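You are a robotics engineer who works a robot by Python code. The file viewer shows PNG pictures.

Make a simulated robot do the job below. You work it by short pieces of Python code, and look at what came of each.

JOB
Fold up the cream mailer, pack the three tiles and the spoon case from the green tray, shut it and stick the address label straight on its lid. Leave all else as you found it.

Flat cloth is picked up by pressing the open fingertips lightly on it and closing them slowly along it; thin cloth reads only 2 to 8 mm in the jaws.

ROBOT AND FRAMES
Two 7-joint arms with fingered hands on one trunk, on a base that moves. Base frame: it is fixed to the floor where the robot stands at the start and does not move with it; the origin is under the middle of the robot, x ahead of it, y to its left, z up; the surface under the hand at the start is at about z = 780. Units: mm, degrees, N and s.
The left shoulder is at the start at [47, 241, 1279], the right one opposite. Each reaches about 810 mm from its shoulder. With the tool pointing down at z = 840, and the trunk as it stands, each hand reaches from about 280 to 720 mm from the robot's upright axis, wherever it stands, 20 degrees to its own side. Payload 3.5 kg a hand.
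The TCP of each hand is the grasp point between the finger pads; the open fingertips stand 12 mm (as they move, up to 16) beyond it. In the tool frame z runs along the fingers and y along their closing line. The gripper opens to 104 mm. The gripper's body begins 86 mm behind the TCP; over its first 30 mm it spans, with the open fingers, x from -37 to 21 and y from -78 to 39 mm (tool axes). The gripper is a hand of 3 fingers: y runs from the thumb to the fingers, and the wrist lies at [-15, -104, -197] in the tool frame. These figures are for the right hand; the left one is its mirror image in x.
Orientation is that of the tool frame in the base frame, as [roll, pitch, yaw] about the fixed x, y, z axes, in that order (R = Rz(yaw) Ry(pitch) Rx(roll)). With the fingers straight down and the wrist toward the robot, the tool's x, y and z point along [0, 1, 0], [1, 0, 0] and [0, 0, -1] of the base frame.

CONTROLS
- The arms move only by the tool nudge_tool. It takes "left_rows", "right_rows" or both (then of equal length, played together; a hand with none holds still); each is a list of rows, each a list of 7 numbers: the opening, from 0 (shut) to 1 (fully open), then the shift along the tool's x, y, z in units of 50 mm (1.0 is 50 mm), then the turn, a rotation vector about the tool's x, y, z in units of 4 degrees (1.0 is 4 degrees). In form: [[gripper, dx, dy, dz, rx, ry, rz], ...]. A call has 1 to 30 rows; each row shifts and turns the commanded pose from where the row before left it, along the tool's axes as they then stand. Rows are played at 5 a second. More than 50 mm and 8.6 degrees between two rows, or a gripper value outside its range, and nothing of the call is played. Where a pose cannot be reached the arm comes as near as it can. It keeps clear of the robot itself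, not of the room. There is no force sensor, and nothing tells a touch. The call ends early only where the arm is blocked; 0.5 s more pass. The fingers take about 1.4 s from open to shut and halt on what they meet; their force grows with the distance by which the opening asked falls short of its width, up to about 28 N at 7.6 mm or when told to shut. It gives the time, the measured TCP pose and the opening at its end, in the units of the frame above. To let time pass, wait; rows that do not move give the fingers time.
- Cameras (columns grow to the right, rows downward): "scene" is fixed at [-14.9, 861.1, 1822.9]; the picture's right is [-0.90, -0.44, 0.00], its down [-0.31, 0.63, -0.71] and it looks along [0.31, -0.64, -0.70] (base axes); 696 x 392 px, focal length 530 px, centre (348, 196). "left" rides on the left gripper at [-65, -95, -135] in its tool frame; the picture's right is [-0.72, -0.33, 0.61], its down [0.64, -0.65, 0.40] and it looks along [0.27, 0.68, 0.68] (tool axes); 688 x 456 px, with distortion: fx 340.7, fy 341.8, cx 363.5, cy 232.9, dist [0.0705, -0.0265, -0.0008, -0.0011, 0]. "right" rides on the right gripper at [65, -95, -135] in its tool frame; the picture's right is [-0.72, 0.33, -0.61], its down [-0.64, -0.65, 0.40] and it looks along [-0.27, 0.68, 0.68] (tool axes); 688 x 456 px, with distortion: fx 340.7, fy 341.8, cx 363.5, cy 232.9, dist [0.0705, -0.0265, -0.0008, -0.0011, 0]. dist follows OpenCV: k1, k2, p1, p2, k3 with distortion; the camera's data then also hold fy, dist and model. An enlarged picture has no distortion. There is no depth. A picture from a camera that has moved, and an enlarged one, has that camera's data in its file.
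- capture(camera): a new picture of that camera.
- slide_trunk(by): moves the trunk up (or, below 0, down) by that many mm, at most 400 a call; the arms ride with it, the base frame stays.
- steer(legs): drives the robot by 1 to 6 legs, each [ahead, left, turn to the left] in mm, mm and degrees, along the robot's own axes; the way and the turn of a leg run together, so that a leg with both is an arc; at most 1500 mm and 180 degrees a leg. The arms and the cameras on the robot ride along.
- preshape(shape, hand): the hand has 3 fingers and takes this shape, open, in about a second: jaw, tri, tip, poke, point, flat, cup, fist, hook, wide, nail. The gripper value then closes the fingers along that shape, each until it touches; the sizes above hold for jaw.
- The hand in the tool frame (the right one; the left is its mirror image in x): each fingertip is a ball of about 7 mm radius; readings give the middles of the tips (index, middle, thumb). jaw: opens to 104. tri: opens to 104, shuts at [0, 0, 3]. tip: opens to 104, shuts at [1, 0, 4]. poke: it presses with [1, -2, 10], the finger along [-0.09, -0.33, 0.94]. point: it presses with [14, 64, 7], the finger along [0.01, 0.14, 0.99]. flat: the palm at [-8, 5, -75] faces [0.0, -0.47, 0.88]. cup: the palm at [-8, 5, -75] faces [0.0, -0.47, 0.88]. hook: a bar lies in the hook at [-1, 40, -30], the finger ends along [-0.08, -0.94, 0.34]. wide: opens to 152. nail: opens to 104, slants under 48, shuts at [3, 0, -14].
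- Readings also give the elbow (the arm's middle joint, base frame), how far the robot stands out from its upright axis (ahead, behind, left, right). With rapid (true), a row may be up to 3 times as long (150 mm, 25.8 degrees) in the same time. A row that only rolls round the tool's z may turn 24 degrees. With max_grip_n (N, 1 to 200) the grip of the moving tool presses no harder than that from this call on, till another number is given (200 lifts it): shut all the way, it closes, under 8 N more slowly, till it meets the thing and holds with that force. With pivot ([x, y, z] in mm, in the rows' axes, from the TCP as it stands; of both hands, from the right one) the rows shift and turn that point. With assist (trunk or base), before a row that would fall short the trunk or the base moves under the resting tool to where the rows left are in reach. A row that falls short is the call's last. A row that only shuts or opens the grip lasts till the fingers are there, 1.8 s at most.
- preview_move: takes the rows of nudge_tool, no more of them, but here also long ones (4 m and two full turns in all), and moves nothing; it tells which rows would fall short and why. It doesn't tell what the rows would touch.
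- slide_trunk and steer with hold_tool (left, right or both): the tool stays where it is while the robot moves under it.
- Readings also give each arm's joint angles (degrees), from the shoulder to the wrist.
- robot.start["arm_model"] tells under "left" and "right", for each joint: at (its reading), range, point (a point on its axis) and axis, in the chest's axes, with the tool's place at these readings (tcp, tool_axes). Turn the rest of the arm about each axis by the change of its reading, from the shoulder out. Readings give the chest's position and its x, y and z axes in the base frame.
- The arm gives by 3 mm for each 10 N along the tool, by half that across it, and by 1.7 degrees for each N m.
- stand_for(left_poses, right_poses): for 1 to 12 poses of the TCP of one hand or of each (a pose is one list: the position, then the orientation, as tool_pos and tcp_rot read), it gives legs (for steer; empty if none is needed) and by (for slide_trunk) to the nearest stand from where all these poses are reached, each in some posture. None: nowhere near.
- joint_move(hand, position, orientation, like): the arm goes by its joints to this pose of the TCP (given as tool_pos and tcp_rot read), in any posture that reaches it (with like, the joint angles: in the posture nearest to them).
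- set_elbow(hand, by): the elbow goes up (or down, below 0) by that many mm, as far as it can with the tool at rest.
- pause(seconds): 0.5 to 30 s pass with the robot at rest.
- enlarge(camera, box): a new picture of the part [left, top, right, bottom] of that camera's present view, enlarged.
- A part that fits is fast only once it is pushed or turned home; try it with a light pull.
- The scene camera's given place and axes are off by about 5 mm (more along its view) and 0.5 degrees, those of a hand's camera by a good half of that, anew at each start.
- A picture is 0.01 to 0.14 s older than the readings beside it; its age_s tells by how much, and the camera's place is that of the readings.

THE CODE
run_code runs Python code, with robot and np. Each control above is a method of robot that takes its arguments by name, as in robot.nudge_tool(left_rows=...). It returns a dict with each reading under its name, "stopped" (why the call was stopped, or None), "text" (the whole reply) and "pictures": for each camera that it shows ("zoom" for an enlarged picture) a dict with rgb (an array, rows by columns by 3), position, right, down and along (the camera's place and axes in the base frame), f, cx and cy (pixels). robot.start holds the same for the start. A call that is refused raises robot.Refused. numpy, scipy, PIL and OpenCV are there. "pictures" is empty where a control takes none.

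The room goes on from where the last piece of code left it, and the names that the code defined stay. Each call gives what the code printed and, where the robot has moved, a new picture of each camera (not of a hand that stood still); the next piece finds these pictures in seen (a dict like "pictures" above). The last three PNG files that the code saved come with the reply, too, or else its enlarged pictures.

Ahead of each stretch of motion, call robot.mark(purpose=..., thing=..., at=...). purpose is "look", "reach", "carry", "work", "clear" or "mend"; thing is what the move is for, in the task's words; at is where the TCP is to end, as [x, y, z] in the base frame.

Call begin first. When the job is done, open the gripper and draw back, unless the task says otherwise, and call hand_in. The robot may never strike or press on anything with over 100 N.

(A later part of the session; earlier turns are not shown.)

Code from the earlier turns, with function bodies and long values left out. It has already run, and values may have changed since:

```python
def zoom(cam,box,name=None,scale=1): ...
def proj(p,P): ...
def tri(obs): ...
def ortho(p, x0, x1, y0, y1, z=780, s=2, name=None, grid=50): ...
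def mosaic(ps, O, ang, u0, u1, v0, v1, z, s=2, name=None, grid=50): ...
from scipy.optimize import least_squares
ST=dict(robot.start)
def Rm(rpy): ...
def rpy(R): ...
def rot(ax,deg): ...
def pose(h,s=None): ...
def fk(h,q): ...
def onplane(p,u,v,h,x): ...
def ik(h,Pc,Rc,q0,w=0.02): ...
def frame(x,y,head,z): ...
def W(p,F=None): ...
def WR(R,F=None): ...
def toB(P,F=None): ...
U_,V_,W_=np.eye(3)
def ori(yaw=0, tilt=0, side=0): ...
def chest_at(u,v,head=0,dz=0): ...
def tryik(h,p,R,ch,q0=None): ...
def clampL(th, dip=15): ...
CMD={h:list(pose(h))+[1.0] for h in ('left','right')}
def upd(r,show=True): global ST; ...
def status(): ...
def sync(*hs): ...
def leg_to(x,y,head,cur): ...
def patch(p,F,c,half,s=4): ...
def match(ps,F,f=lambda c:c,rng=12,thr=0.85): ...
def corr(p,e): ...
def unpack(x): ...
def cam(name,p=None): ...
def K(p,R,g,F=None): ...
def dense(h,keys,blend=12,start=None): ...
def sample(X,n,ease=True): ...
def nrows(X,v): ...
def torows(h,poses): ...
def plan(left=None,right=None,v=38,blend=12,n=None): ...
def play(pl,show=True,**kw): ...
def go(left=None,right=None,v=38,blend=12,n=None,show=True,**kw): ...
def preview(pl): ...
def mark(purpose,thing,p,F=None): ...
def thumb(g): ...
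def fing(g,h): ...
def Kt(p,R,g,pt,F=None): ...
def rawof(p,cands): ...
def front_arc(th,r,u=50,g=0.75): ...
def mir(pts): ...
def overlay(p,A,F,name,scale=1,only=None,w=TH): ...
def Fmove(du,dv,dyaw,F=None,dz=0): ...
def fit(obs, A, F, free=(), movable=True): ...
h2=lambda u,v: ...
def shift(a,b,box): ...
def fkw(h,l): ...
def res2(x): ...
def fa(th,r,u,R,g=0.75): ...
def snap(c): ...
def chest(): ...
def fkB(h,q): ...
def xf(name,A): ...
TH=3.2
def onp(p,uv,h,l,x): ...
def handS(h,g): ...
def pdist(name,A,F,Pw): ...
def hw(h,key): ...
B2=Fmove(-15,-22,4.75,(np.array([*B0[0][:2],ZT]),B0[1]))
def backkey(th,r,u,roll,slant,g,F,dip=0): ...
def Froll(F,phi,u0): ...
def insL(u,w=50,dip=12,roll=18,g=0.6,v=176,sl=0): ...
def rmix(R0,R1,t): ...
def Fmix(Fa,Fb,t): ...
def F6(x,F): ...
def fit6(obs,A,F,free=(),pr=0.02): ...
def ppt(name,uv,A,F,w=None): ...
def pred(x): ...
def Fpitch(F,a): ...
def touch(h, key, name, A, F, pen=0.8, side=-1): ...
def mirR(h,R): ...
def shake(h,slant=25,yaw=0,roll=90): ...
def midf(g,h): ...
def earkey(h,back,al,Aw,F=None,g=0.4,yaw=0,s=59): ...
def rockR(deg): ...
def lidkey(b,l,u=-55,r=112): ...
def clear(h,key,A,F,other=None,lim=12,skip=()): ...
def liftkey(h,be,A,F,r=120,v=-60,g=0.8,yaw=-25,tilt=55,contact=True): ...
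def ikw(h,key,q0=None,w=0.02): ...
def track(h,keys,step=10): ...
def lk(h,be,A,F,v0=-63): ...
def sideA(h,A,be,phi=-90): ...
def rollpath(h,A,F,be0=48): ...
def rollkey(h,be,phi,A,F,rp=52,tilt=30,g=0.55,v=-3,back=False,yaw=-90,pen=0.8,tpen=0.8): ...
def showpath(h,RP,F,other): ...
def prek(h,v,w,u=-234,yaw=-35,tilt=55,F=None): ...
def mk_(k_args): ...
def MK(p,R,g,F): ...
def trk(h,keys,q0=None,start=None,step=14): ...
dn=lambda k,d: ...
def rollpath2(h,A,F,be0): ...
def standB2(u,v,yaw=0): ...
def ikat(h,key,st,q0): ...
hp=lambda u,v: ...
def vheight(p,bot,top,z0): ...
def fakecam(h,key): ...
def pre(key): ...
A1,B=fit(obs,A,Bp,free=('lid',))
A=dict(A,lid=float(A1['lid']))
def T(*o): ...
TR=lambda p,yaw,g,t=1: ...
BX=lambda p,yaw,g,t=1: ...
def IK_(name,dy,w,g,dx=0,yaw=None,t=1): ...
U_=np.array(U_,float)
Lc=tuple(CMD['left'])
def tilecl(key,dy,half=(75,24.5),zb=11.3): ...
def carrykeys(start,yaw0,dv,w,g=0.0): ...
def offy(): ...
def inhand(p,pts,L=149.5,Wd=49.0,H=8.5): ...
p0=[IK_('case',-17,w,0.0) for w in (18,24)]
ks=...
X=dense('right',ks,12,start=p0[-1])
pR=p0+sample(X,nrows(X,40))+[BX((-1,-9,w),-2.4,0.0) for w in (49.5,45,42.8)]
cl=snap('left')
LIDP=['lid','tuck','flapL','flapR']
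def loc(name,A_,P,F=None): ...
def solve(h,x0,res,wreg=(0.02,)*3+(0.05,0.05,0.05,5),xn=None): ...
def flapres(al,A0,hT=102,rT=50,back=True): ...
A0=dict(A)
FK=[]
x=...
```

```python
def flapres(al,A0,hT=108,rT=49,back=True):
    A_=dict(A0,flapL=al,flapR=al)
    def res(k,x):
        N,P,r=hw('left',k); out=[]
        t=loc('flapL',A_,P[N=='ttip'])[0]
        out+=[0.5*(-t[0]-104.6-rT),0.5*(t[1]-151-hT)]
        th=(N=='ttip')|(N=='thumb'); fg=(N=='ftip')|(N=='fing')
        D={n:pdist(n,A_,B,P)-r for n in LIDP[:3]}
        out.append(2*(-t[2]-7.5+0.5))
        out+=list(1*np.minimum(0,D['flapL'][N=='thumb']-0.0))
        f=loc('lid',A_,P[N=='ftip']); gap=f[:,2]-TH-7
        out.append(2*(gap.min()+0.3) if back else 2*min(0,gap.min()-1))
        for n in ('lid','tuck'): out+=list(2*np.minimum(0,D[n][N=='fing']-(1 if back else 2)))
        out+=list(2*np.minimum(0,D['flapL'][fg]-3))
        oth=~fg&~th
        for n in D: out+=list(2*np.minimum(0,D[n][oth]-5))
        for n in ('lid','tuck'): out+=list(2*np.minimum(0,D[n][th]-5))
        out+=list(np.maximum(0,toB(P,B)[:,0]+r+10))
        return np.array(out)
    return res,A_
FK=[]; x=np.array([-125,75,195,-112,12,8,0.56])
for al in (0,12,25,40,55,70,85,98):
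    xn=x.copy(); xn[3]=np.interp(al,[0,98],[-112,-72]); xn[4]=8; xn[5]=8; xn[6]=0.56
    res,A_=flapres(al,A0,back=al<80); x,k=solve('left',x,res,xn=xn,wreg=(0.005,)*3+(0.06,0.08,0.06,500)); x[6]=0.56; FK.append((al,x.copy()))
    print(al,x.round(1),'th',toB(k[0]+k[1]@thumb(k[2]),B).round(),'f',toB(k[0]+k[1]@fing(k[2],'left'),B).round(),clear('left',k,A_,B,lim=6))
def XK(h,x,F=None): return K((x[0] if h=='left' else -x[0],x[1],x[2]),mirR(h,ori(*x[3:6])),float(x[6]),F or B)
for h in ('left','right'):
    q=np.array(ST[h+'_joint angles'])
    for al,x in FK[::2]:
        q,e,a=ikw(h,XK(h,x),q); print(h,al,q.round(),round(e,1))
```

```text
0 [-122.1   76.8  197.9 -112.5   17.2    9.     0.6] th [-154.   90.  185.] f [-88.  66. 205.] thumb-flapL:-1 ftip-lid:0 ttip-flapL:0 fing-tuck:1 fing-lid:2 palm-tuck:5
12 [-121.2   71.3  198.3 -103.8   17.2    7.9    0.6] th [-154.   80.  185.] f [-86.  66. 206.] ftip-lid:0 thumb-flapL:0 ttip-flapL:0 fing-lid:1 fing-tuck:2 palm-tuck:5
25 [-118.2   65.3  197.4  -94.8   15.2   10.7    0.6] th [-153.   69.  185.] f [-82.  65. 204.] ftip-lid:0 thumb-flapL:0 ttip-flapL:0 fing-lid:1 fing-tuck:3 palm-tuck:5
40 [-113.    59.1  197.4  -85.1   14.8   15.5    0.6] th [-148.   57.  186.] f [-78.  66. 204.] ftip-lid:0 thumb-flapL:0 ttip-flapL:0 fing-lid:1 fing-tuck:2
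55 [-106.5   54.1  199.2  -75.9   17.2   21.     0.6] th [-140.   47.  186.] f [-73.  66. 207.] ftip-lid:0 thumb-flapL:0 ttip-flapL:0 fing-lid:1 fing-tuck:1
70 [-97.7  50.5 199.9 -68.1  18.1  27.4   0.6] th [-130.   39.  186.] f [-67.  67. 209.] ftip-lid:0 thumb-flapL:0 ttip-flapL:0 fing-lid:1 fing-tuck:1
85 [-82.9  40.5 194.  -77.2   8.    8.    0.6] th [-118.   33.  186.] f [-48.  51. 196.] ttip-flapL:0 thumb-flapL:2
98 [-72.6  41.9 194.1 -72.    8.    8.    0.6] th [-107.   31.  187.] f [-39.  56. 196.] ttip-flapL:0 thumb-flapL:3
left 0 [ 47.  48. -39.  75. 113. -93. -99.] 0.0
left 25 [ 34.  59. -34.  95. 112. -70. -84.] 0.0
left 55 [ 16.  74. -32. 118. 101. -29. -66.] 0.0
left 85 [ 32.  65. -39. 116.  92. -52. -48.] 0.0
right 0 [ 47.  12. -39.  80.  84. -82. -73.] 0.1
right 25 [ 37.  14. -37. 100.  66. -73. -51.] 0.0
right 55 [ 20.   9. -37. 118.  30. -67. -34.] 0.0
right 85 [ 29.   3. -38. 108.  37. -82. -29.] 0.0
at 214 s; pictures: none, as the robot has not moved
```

```python
def flapres2(al,A0,hT=108,rT=49):
    A_=dict(A0,flapL=al,flapR=al)
    def res(k,x):
        N,P,r=hw('left',k); t=loc('flapL',A_,P[N=='ttip'])[0]; fg=(N=='ftip')|(N=='fing')
        gap=(loc('lid',A_,P[fg])[:,2]-TH-r[fg]).min()
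        return np.array([0.5*(-t[0]-104.6-rT),0.5*(t[1]-151-hT),2*(-t[2]-7.5+0.5),2*(gap-np.interp(al,[60,98],[-0.3,3]))])
    return res,A_
FK=[]; x=np.array([-122,77,198,-112,17,9,0.56])
for al in (0,12,25,40,55,70,85,98):
    xn=x.copy(); xn[4]=np.interp(al,[0,98],[17,11]); xn[5]=np.interp(al,[0,40,98],[9,11,8])
    res,A_=flapres2(al,A0); x,k=solve('left',x,res,xn=xn,wreg=(0.001,)*4+(5,5,5000)); x[6]=0.56; FK.append((al,x.copy()))
    print(al,x.round(1),'th',toB(k[0]+k[1]@thumb(k[2]),B).round(),'f',toB(k[0]+k[1]@fing(k[2],'left'),B).round(),clear('left',k,A_,B,XK('right',x),lim=6))
x0=FK[0][1]; pre2=x0+[-2,-0.5,3,-9,0,-2,0]; pre1=x0+[-14,-1,44,-12,0,-3,0]
for xx in (pre1,(pre1+pre2)/2,pre2): print(xx.round(),clear('left',XK('left',xx),A0,B,lim=9))
rel=[BX((-1,-9,44.3),-2.4,0.0),BX((-1,-9,44.3),-2.4,0.56),BX((-1,-9,49),-2.4,0.56)]
Rk=[BX((0,-10,85),0,0.56),K((35,-8,150),ori(30,3),0.56,B),XK('right',np.array([-125,30,235,-90,12,4,0.56])),XK('right',pre1),XK('right',pre2)]
X=dense('right',Rk,10,start=rel[-1]); pR=rel+sample(X,nrows(X,40))
Lk_=[XK('left',np.array([-165,35,245,-108,12,4,0.58])),XK('left',pre1),XK('left',pre2)]
n=len(pR); pL=[tuple(CMD['left'])]*(n-13)+plan(left=Lk_,n=13,blend=10)['left']
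for a,b in zip(pL,pR): print(toB(a[0],B).round(),clear('left',a,A0,B,lim=9),'|',toB(b[0],B).round(),clear('right',b,A0,B,a,lim=9))
preview({'left':pL,'right':pR})
print(trk('right',rel+Rk+[XK('right',x) for _,x in FK])[::6].round())
```

```text
0 [-122.9   74.5  197.8 -116.5   17.     9.     0.6] th [-153.   90.  185.] f [-90.  61. 205.] ttip-flapL:-1 thumb-flapL:0 fing-tuck:5 ftip-lid:5 palm-tuck:5
12 [-120.9   71.2  197.7 -103.7   16.3    9.6    0.6] th [-154.   80.  185.] f [-86.  66. 205.] ftip-lid:0 thumb-flapL:0 ttip-flapL:0 fing-lid:1 fing-tuck:3 palm-tuck:5
25 [-118.3   65.4  197.5  -94.7   15.5   10.2    0.6] th [-153.   69.  185.] f [-82.  66. 204.] ftip-lid:0 thumb-flapL:0 ttip-flapL:0 fing-lid:1 fing-tuck:2 palm-tuck:5
40 [-113.2   59.2  197.3  -84.8   14.6   11.     0.6] th [-148.   57.  186.] f [-78.  66. 203.] fing-lid:0 ftip-lid:0 thumb-flapL:0 ttip-flapL:0 fing-tuck:1
55 [-105.9   53.4  197.1  -77.2   13.6   10.2    0.6] th [-140.   46.  186.] f [-72.  64. 203.] fing-lid:0 ttip-flapL:0 fing-tuck:1 ftip-lid:1 thumb-flapL:1
70 [-96.4  48.5 196.8 -72.1  12.7   9.4   0.6] th [-130.   38.  186.] f [-63.  62. 202.] ttip-flapL:0 fing-lid:1 fing-tuck:2 thumb-flapL:2 ftip-lid:3
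85 [-84.8  45.  196.4 -69.4  11.8   8.7   0.6] th [-118.   33.  186.] f [-52.  61. 201.] ttip-flapL:0 fing-lid:2 fing-tuck:3 thumb-flapL:3 ftip-lid:5
98 [-73.6  43.4 196.  -69.2  11.    8.    0.6] th [-107.   31.  187.] f [-41.  59. 200.] ttip-flapL:0 fing-lid:3 thumb-flapL:3 fing-tuck:4
[-137.   73.  242. -128.   17.    6.    1.] 
[-131.   74.  221. -127.   17.    7.    1.] ttip-flapL:5
[-125.   74.  201. -125.   17.    7.    1.] ttip-flapL:3 palm-tuck:5 thumb-flapL:5 fing-tuck:7
[-180.  -36.  200.]  | [-1. -9. 44.] 
[-180.  -36.  200.]  | [-1. -9. 44.] 
[-180.  -36.  200.]  | [-1. -9. 49.] 
[-180.  -36.  200.]  | [-1. -9. 58.] 
[-180.  -36.  200.]  | [  1. -10.  84.] 
[-180.  -36.  200.]  | [  9.  -9. 102.] 
[-180.  -36.  200.]  | [ 18.  -9. 118.] 
[-180.  -36.  200.]  | [ 27.  -8. 135.] 
[-180.  -36.  200.]  | [ 36.  -7. 150.] 
[-180.  -36.  200.]  | [ 47.  -3. 162.] 
[-180.  -36.  200.]  | [ 59.   2. 172.] 
[-180.  -33.  202.]  | [ 70.   7. 183.] 
[-178.  -23.  208.]  | [ 81.  12. 194.] 
[-175.  -11.  216.]  | [ 93.  16. 204.] 
[-172.    2.  224.]  | [104.  21. 215.] 
[-169.   15.  233.]  | [115.  26. 226.] 
[-167.   28.  240.]  | [125.  32. 235.] 
[-162.   39.  244.]  | [128.  40. 237.] 
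[-154.   49.  244.]  | [130.  49. 238.] 
[-147.   59.  243.]  | [132.  57. 239.] 
[-140.   69.  241.]  | [135.  66. 241.] 
[-132.   74.  226.] ttip-flapL:9 | [135.  73. 235.] 
[-127.   74.  207.] ttip-flapL:3 thumb-flapL:5 fing-tuck:9 palm-tuck:9 | [128.  74. 210.] ttip-flapR:3 thumb-flapR:6
[-125.   74.  201.] ttip-flapL:3 palm-tuck:5 thumb-flapL:5 fing-tuck:7 | [125.  74. 201.] ttip-flapR:3 palm-tuck:5 thumb-flapR:5 fing-tuck:7
24 every row is in reach
left fingertips at the last pose, as now bent (base frame): [[455.0, 112.0, 990.0], [465.0, 99.0, 992.0], [527.0, 157.0, 966.0]]
right fingertips at the last pose, as now bent (base frame): [[399.0, -79.0, 984.0], [415.0, -73.0, 987.0], [421.0, -127.0, 970.0]]
[[ 45. -13. -94.  74.   4. -88.  95.   0.   0.]
 [ 48. -11. -92.  82.   6. -93.  92.   0.   0.]
 [ 54.  -2. -92.  98.  12. -89.  81.   0.   0.]
 [ 61.   8. -91. 109.  19. -80.  68.   0.   0.]
 [ 66.  18. -90. 115.  28. -65.  54.   0.   0.]
 [ 74.  27. -92. 116.  44. -47.  33.   0.   0.]
 [ 83.  33. -97. 112.  75. -34.  -2.   0.   0.]
 [ 79.  32. -88. 101. 107. -44. -46.   0.   0.]
 [ 76.  26. -81.  83. 121. -63. -74.   0.   0.]
 [ 74.  18. -79.  67. 125. -74. -90.   0.   0.]
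 [ 71.  25. -81.  81. 118. -55. -79.   0.   0.]
 [ 73.  31. -89.  97. 101. -35. -50.   0.   0.]
 [ 70.  32. -87. 109.  58. -36.  -1.   0.   0.]]
at 214 s; pictures: scene
```

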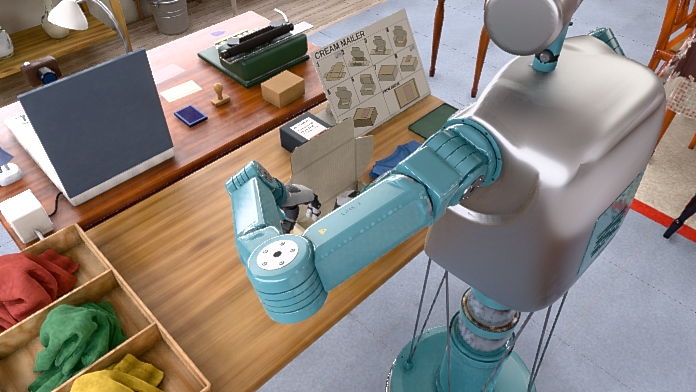

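```python
pre1=x0+[-14,2,44,-12,0,-3,0]
Rk=[BX((0,-10,85),0,0.56),K((35,-8,150),ori(30,3),0.56,B),XK('right',np.array([-125,30,235,-90,12,4,0.56])),XK('right',pre1)]
X=dense('right',Rk,10,start=rel[-1]); pR=rel+sample(X,nrows(X,40))
Lk_=[XK('left',np.array([-165,35,240,-108,12,4,0.58])),XK('left',pre1)]
n=len(pR); 
mark('clear','spoon case',(0,-10,85),B)
play({'right':pR[:3]},False)
pR=pR[3:]; n=len(pR); pL=[tuple(CMD['left'])]*(n-11)+plan(left=Lk_,n=11,blend=10)['left']
mark('reach','side flaps of the lid',toB(XK('right',pre1)[0],B),B)
r=play({'left':pL,'right':pR},max_grip_n=200)
cl=snap('left'); cr=snap('right'); zs=cam('scene',zoom('scene',[240,90,420,260]))
overlay(zs,A,B,'o1.png',2); overlay(cl,A,B,'o2.png',2); overlay(cr,A,B,'o3.png',2)
```

```text
left B [-137.4   77.   241.2] err [-0.5  0.6 -0.6] rerr [-0.1  0.2  0.1] w 60.5 q [63, 44, -50, 63, 116, -110, -106] tips [[-5.1, 37.3, 3.5], [10.9, 36.6, 4.2], [-0.1, -37.2, 2.6]]
right B [137.1  76.4 241.5] err [ 0.2 -0.1 -0.3] rerr [-0.3 -0.1 -0.3] w 57.8 q [78, 18, -81, 67, 129, -76, -90] tips [[5.9, 35.8, 3.5], [-10.8, 36.4, 3.6], [0.1, -37.5, 2.6]]
t 220.9 chest [ 139. -341.  500.]
at 221 s; pictures: scene, right, left, o1.png, o2.png, o3.png
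```

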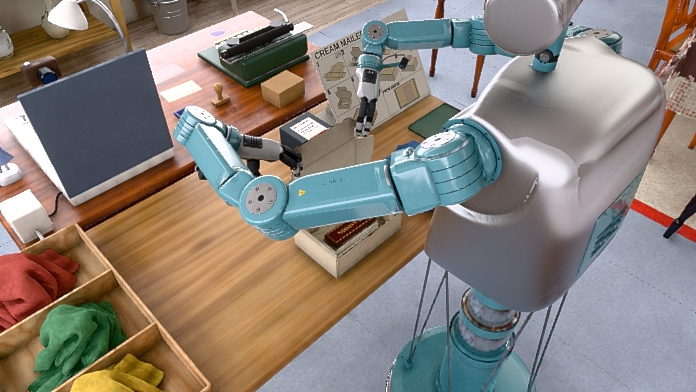

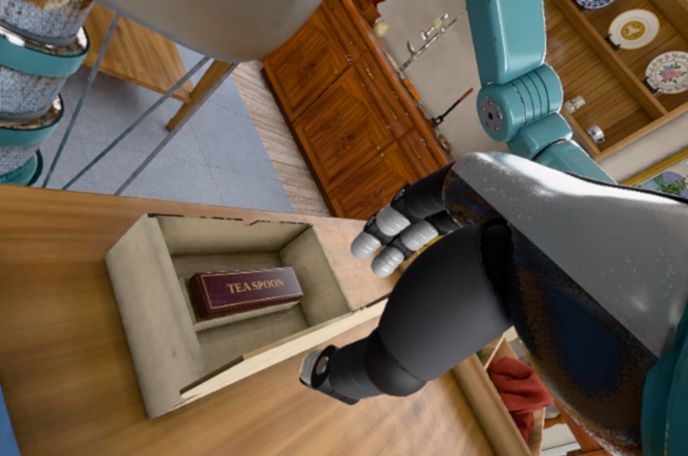

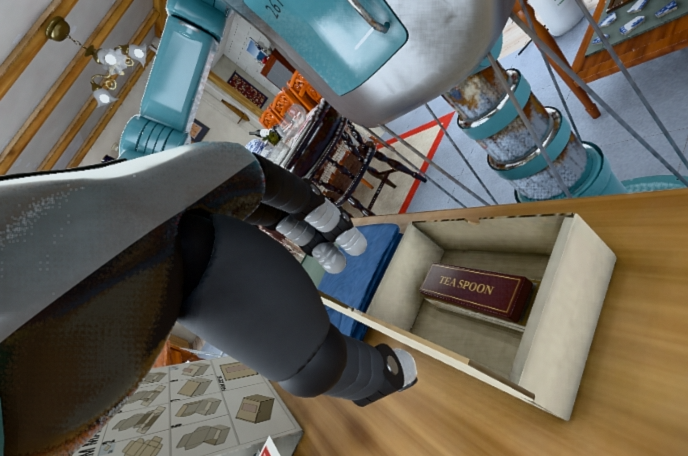

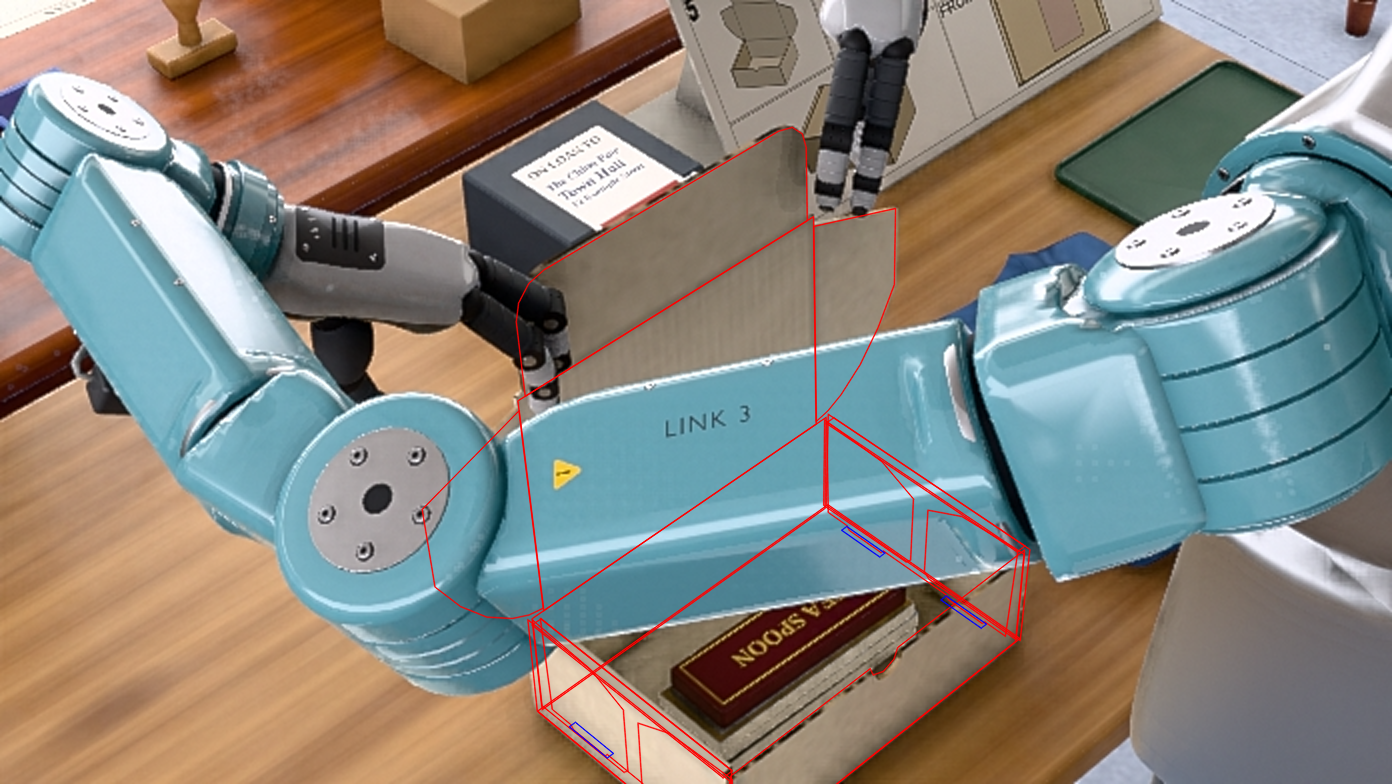

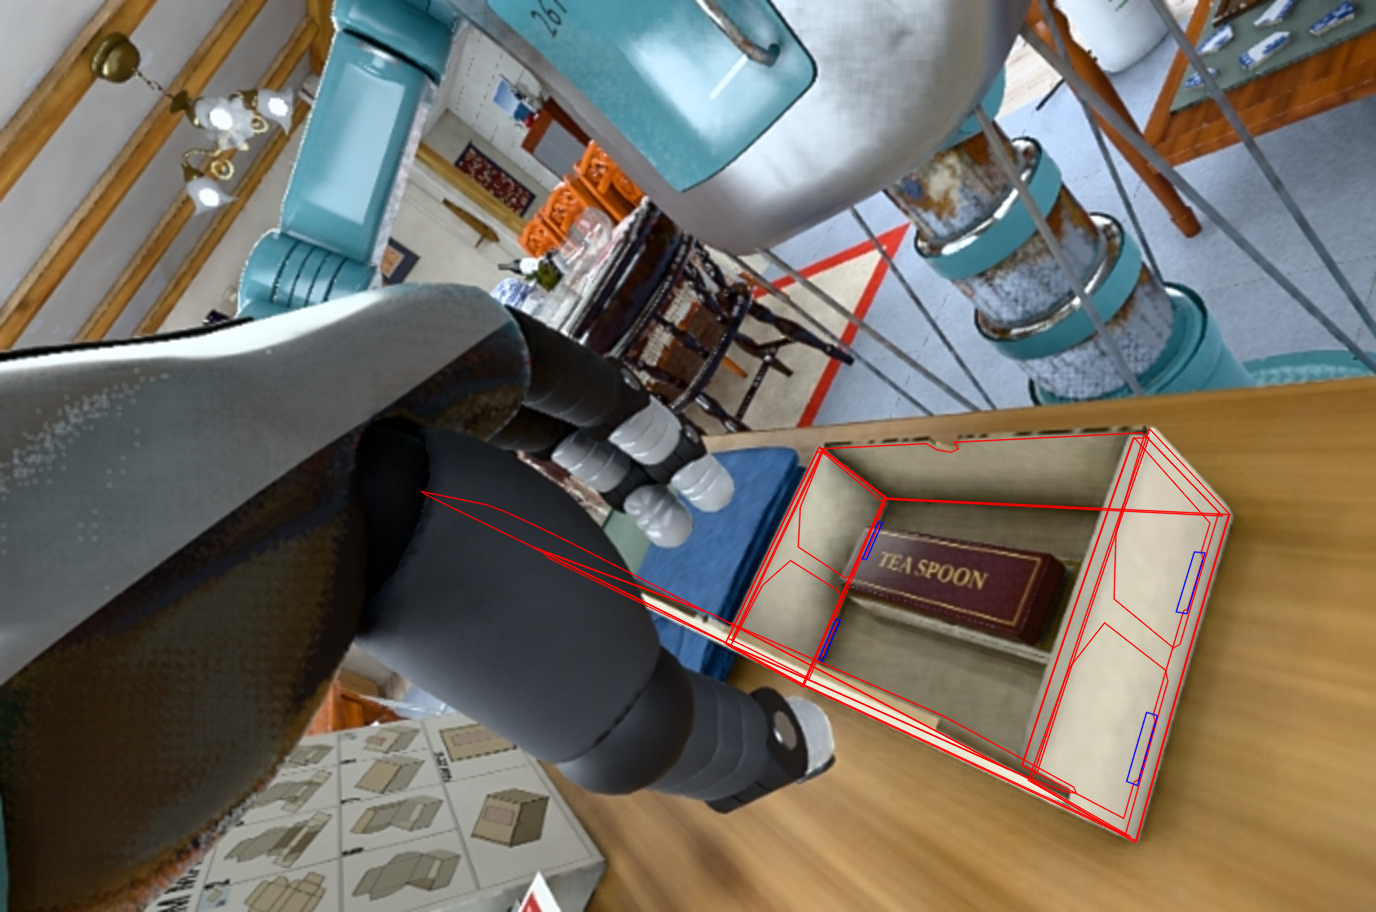

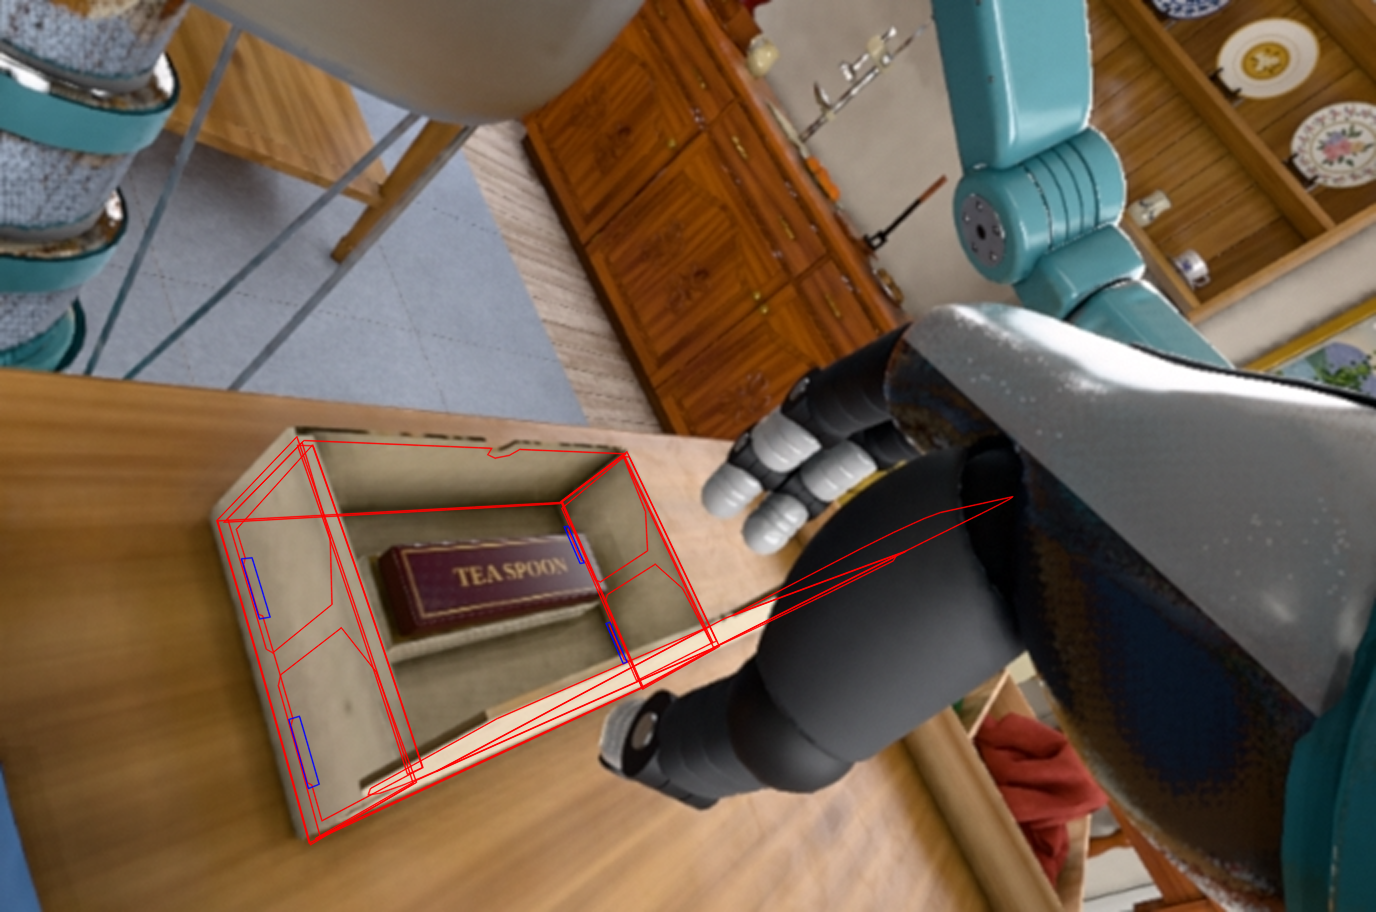

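```python
pre2=x0+[-2,1.2,3,-9,0,-2,0]
seq=[pre2,x0+[0,0,0,-2,0,0,0]]+[x for al,x in FK[1:4]]
pl={}
for h in ('left','right'):
    p1=sample(dense(h,[XK(h,pre2)],0),4,False)
    p2=sample(dense(h,[XK(h,x) for x in seq[1:]],3,start=XK(h,pre2)),10)
    pl[h]=p1+p2
preview(pl)
mark('work','side flaps of the lid',toB(XK('right',seq[-1])[0],B),B)
r=play(pl)
A1=dict(A,flapL=40,flapR=40)
cl=snap('left'); cr=snap('right'); zs=cam('scene',zoom('scene',[240,110,420,280]))
overlay(zs,A1,B,'o1.png',2); overlay(cl,A1,B,'o2.png',2); overlay(cr,A1,B,'o3.png',2)
```

```text
14 every row is in reach
left fingertips at the last pose, as now bent (base frame): [[461.0, 92.0, 983.0], [478.0, 89.0, 986.0], [484.0, 161.0, 967.0]]
right fingertips at the last pose, as now bent (base frame): [[412.0, -51.0, 982.0], [427.0, -59.0, 985.0], [388.0, -119.0, 965.0]]
left B [-112.7   59.1  197.4] err [ 0.5 -0.1  0.1] rerr [-0.1  0.1 -0. ] w 54.7 q [34, 67, -41, 104, 113, -53, -75] tips [[-5.9, 35.1, 4.3], [9.9, 34.6, 4.3], [3.6, -35.7, 2.8]]
right B [112.2  58.2 197.8] err [-1.  -1.   0.5] rerr [ 0.1 -0.   0.4] w 56.2 q [84, 31, -104, 107, 66, -22, -2] tips [[5.9, 35.8, 3.5], [-11.0, 35.4, 4.1], [0.1, -37.5, 2.6]]
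t 224.2 chest [ 140. -341.  500.]
at 224 s; pictures: scene, right, left, o1.png, o2.png, o3.png
```

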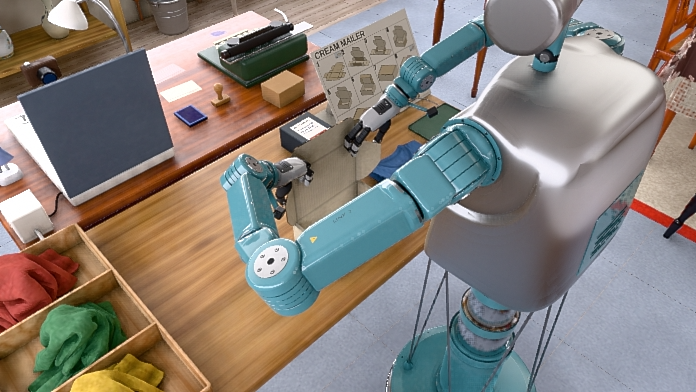

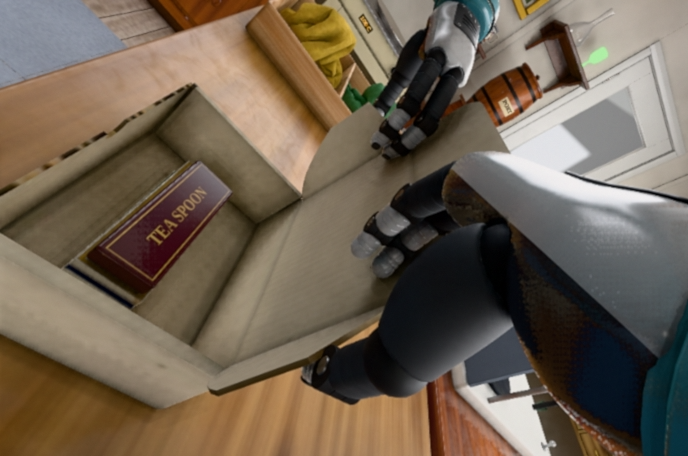

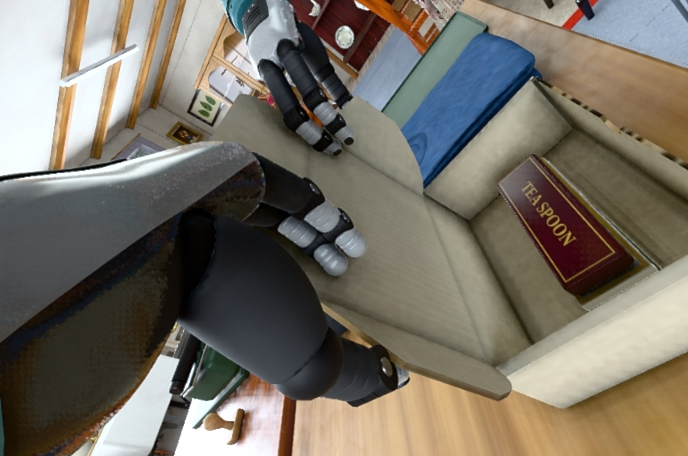

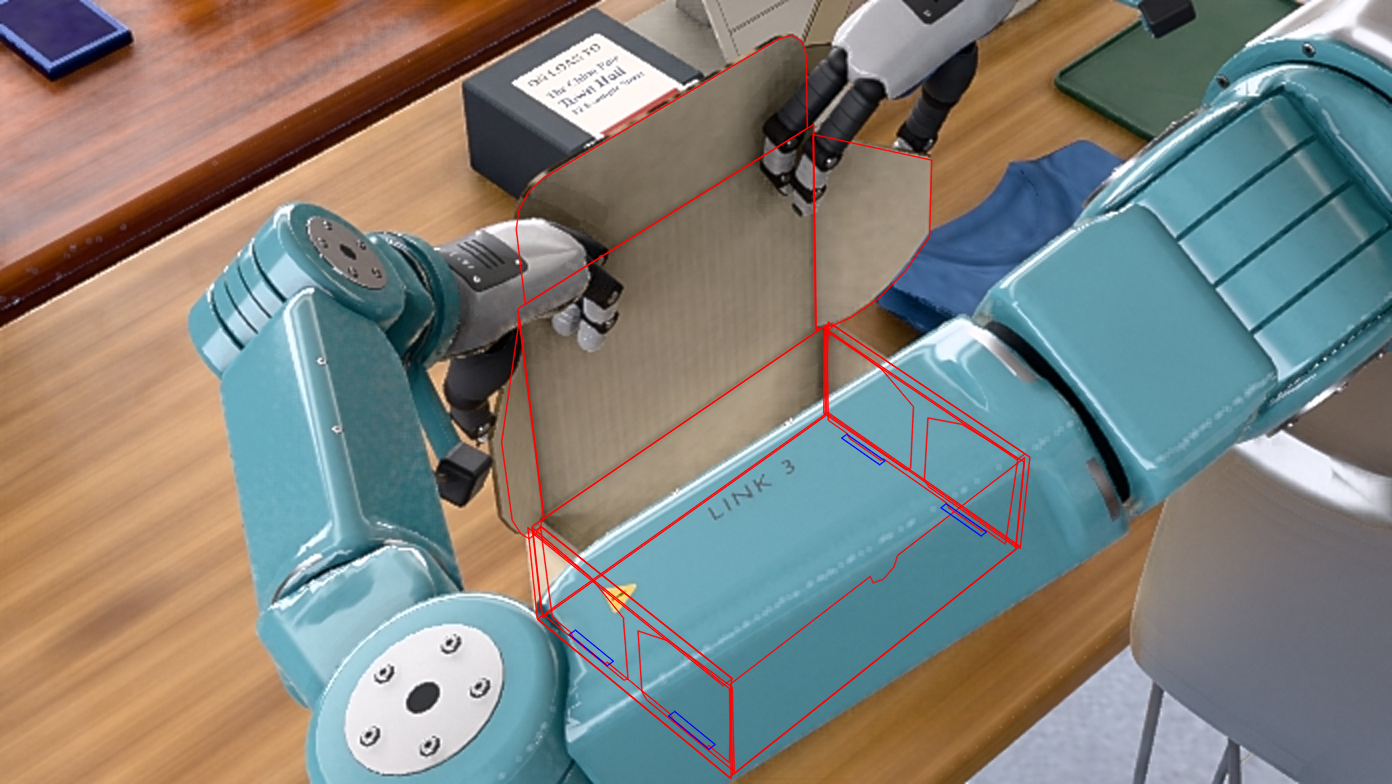

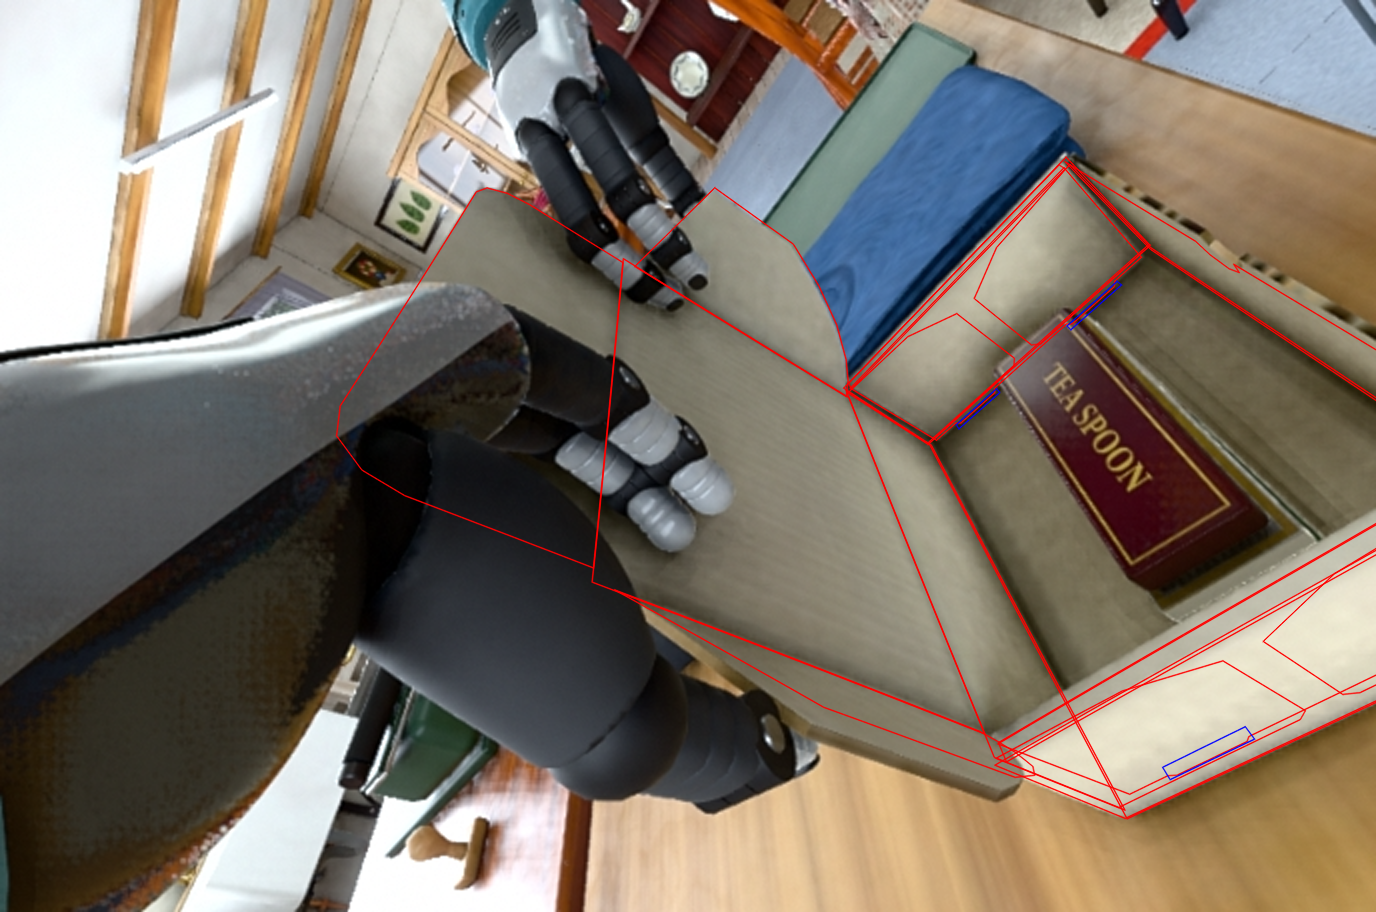

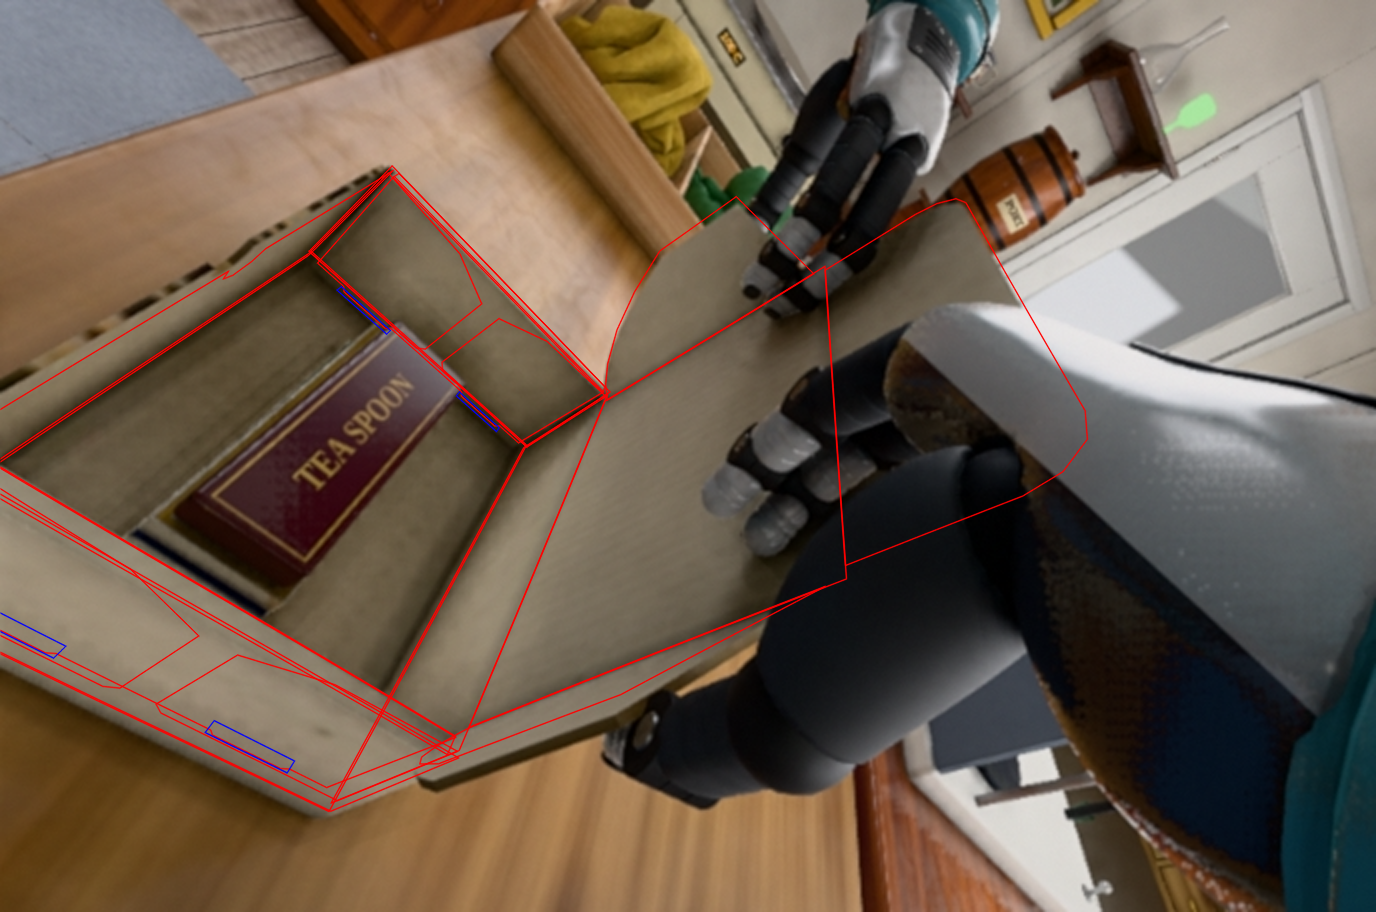

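```python
A60=dict(A,flapL=60,flapR=60)
def tuckkey(al,psi=55,u=-62,r=52,g=0.0,lam=None,lag=None,back=0,Af=None):
    lam=np.interp(al,[0,110],[A['lid'],-7]) if lam is None else lam; lag=np.interp(al,[0,30,112],[0,2,14]) if lag is None else lag
    A_=dict(Af or A60,lid=lam,tuck=al); R=rot(U_,al+lam-lag)@ori(0,0,-psi)
    p=toB(ppt('tuck',(u,300.4+r),A_,B,TH/2),B)
    return K(p-R[:,2]*(3.3+back),R,g,B),A_
resF,A_=flapres2(101,A0); xn=FK[-1][1].copy(); x101,_=solve('left',xn,resF,xn=xn,wreg=(0.001,)*4+(5,5,5000)); x101[6]=0.56
fold=[x for al,x in FK[4:-1]]+[x101]; backo=[FK[5][1]+[0,-2,2,0,0,0,0],FK[4][1]+[-6,-5,8,0,0,0,0],FK[4][1]+[-20,-8,52,0,0,0,0]]
for psi in (45,60,75):
    ks=[XK('left',x) for x in fold+backo]+[tuckkey(0,psi,g=0.3,back=55)[0],tuckkey(0,psi,g=0.3)[0]]+[tuckkey(al,psi)[0] for al in (20,50,80,112)]
    Q=trk('left',ks); print(psi,'max q6',Q[:,5].max().round(),Q[-16].round(),Q[-1].round())
    for al in (0,50,80,100,112):
        k,A_=tuckkey(al,psi); print('  ',al,toB(k[0],B).round(),clear('left',(k[0],k[1],0.03),A_,B,lim=15))
```

```text
45 max q6 69.0 [-19.  49.  -6. 122.   4.  11.  64.   0.   0.] [-5. 26. -9. 83. -8. 69. 39.  0.  0.]
   0 [-64.  85. 280.] ftip-tuck:0 ttip-tuck:0 fing-tuck:6 thumb-tuck:6
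   50 [-64.  51. 264.] ftip-tuck:-1 ttip-tuck:0 thumb-tuck:5 fing-tuck:7
   80 [-64.  41. 241.] ftip-tuck:-1 ttip-tuck:0 thumb-tuck:5 fing-tuck:7
   100 [-64.  42. 223.] ftip-tuck:-2 ttip-tuck:0 thumb-tuck:4 fing-tuck:7
   112 [-64.  44. 213.] ftip-tuck:-2 ttip-tuck:0 thumb-tuck:4 fing-tuck:6
60 max q6 -10.0 [-12.  28.   7. 110. 131. -41. -61.   0.   0.] [   5.   12.   13.   72.  141.  -88. -111.    0.    0.]
   0 [-65.  85. 280.] ftip-tuck:0 ttip-tuck:0 fing-tuck:6 thumb-tuck:6
   50 [-65.  51. 264.] ftip-tuck:-1 ttip-tuck:0 thumb-tuck:5 fing-tuck:7
   80 [-65.  42. 241.] ftip-tuck:-2 ttip-tuck:0 thumb-tuck:5 fing-tuck:7
   100 [-65.  42. 223.] ftip-tuck:-2 ttip-tuck:0 thumb-tuck:4 fing-tuck:6
   112 [-65.  45. 213.] ftip-tuck:-3 ttip-tuck:0 thumb-tuck:4 fing-tuck:6 thumb-flapL:12 palm-flapL:14
75 max q6 -20.0 [ -3.  38.  -6.  95. 157. -52. -73.   0.   0.] [  16.   23.   -6.   58.  152.  -97. -112.    0.    0.]
   0 [-65.  85. 279.] ftip-tuck:0 ttip-tuck:0 fing-tuck:6 thumb-tuck:6
   50 [-65.  52. 263.] ftip-tuck:-1 ttip-tuck:0 thumb-tuck:6 fing-tuck:7
   80 [-65.  43. 241.] ftip-tuck:-2 ttip-tuck:0 thumb-tuck:5 fing-tuck:6
   100 [-65.  43. 223.] ftip-tuck:-2 ttip-tuck:0 thumb-flapL:1 thumb-tuck:5 fing-tuck:6 palm-flapL:14
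   112 [-65.  46. 213.] thumb-flapL:-6 ftip-tuck:-3 ttip-tuck:0 fing-tuck:5 thumb-tuck:5 palm-flapL:8
at 224 s; pictures: none, as the robot has not moved
```

```python
PSI=62
def gripR(lam,al=97,out=0,dv=0,g=0.39):
    R=rot(W_,-23)@ori(0,0,-60); Ah=dict(A,lid=0.6,flapL=al,flapR=al)
    th=toB(ppt('flapL',(-104.6-40,151+105),Ah,B,-7.0),B)+[-out,dv,0]
    p=th-R@thumb(g); c=np.array([0,76.7,76.6]); Q=rot(U_,lam)
    p=c+Q@(p-c); return K((-p[0],p[1],p[2]),mirR('right',Q@R),g,B)
for lam in (0,25,55):
    A_=dict(A,lid=lam+0.6,tuck=75,flapL=97,flapR=97); print(lam,toB(gripR(lam)[0],B).round(),clear('right',gripR(lam),A_,B,lim=12))
Rwait=gripR(0,out=55,dv=14,g=0.45)
tk0=tuckkey(0,PSI,g=0.3,back=50)[0]; tk1=tuckkey(0,PSI,g=0.3)[0]
for via in [(-45,-5,-10),(-45,-15,-25),(-35,-20,-20),(-55,-10,-40),(-60,-20,-40)]:
    ks=[XK('left',x) for x in fold+backo]+[K((-128,55,290),ori(*via),0.4,B),tk0,tk1]+[tuckkey(al,PSI)[0] for al in (20,50,80,112)]
    Q=trk('left',ks); print('L',via,'max q6',Q[:,5].max().round(),'max q5',Q[:,4].max().round(),Q[-1].round())
    ks=[XK('right',x) for x in fold+backo]+[XK('right',np.array([-165,50,240,*via,0.5])),Rwait,gripR(0),gripR(28),gripR(55)]
    Q=trk('right',ks); print('   R max q6',Q[:,5].max().round(),'min q6',Q[:,5].min().round(),'q5',Q[:,4].min().round(),Q[:,4].max().round(),Q[-1].round(),Q[:,7].max().round())
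```

```text
0 [100.  63. 183.] ftip-lid:-2 ttip-flapR:-1 fing-lid:5 thumb-flapR:8 ftip-flapR:10
25 [100.  19. 167.] ftip-lid:-2 ttip-flapR:-1 fing-lid:5 thumb-flapR:8 ftip-flapR:10
55 [100. -18. 126.] ftip-lid:-1 ttip-flapR:-1 fing-lid:5 thumb-flapR:8 ftip-flapR:10
L (-45, -5, -10) max q6 -13.0 max q5 141.0 [   6.   12.   12.   70.  141.  -90. -110.    0.    0.]
   R max q6 15.0 min q6 -56.0 q5 33.0 109.0 [ 21.  35. -69. 100.  33.  15.  15.   0.   0.] 0.0
L (-45, -15, -25) max q6 -13.0 max q5 141.0 [   6.   12.   12.   70.  141.  -90. -110.    0.    0.]
   R max q6 15.0 min q6 -56.0 q5 31.0 111.0 [ 20.  34. -68. 100.  31.  15.  17.   0.   0.] 0.0
L (-35, -20, -20) max q6 -13.0 max q5 141.0 [   6.   12.   13.   70.  141.  -90. -110.    0.    0.]
   R max q6 15.0 min q6 -62.0 q5 33.0 108.0 [ 21.  35. -69. 100.  33.  15.  15.   0.   0.] 0.0
L (-55, -10, -40) max q6 -12.0 max q5 142.0 [   6.   13.   11.   70.  142.  -90. -111.    0.    0.]
   R max q6 44.0 min q6 -55.0 q5 39.0 120.0 [  57.   33. -117.  100.   87.   44.  -17.    0.    0.] 0.0
L (-60, -20, -40) max q6 -12.0 max q5 142.0 [   6.   13.   12.   70.  142.  -90. -111.    0.    0.]
   R max q6 44.0 min q6 -67.0 q5 39.0 119.0 [  57.   33. -117.  100.   88.   44.  -17.    0.    0.] 0.0
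at 224 s; pictures: none, as the robot has not moved
```

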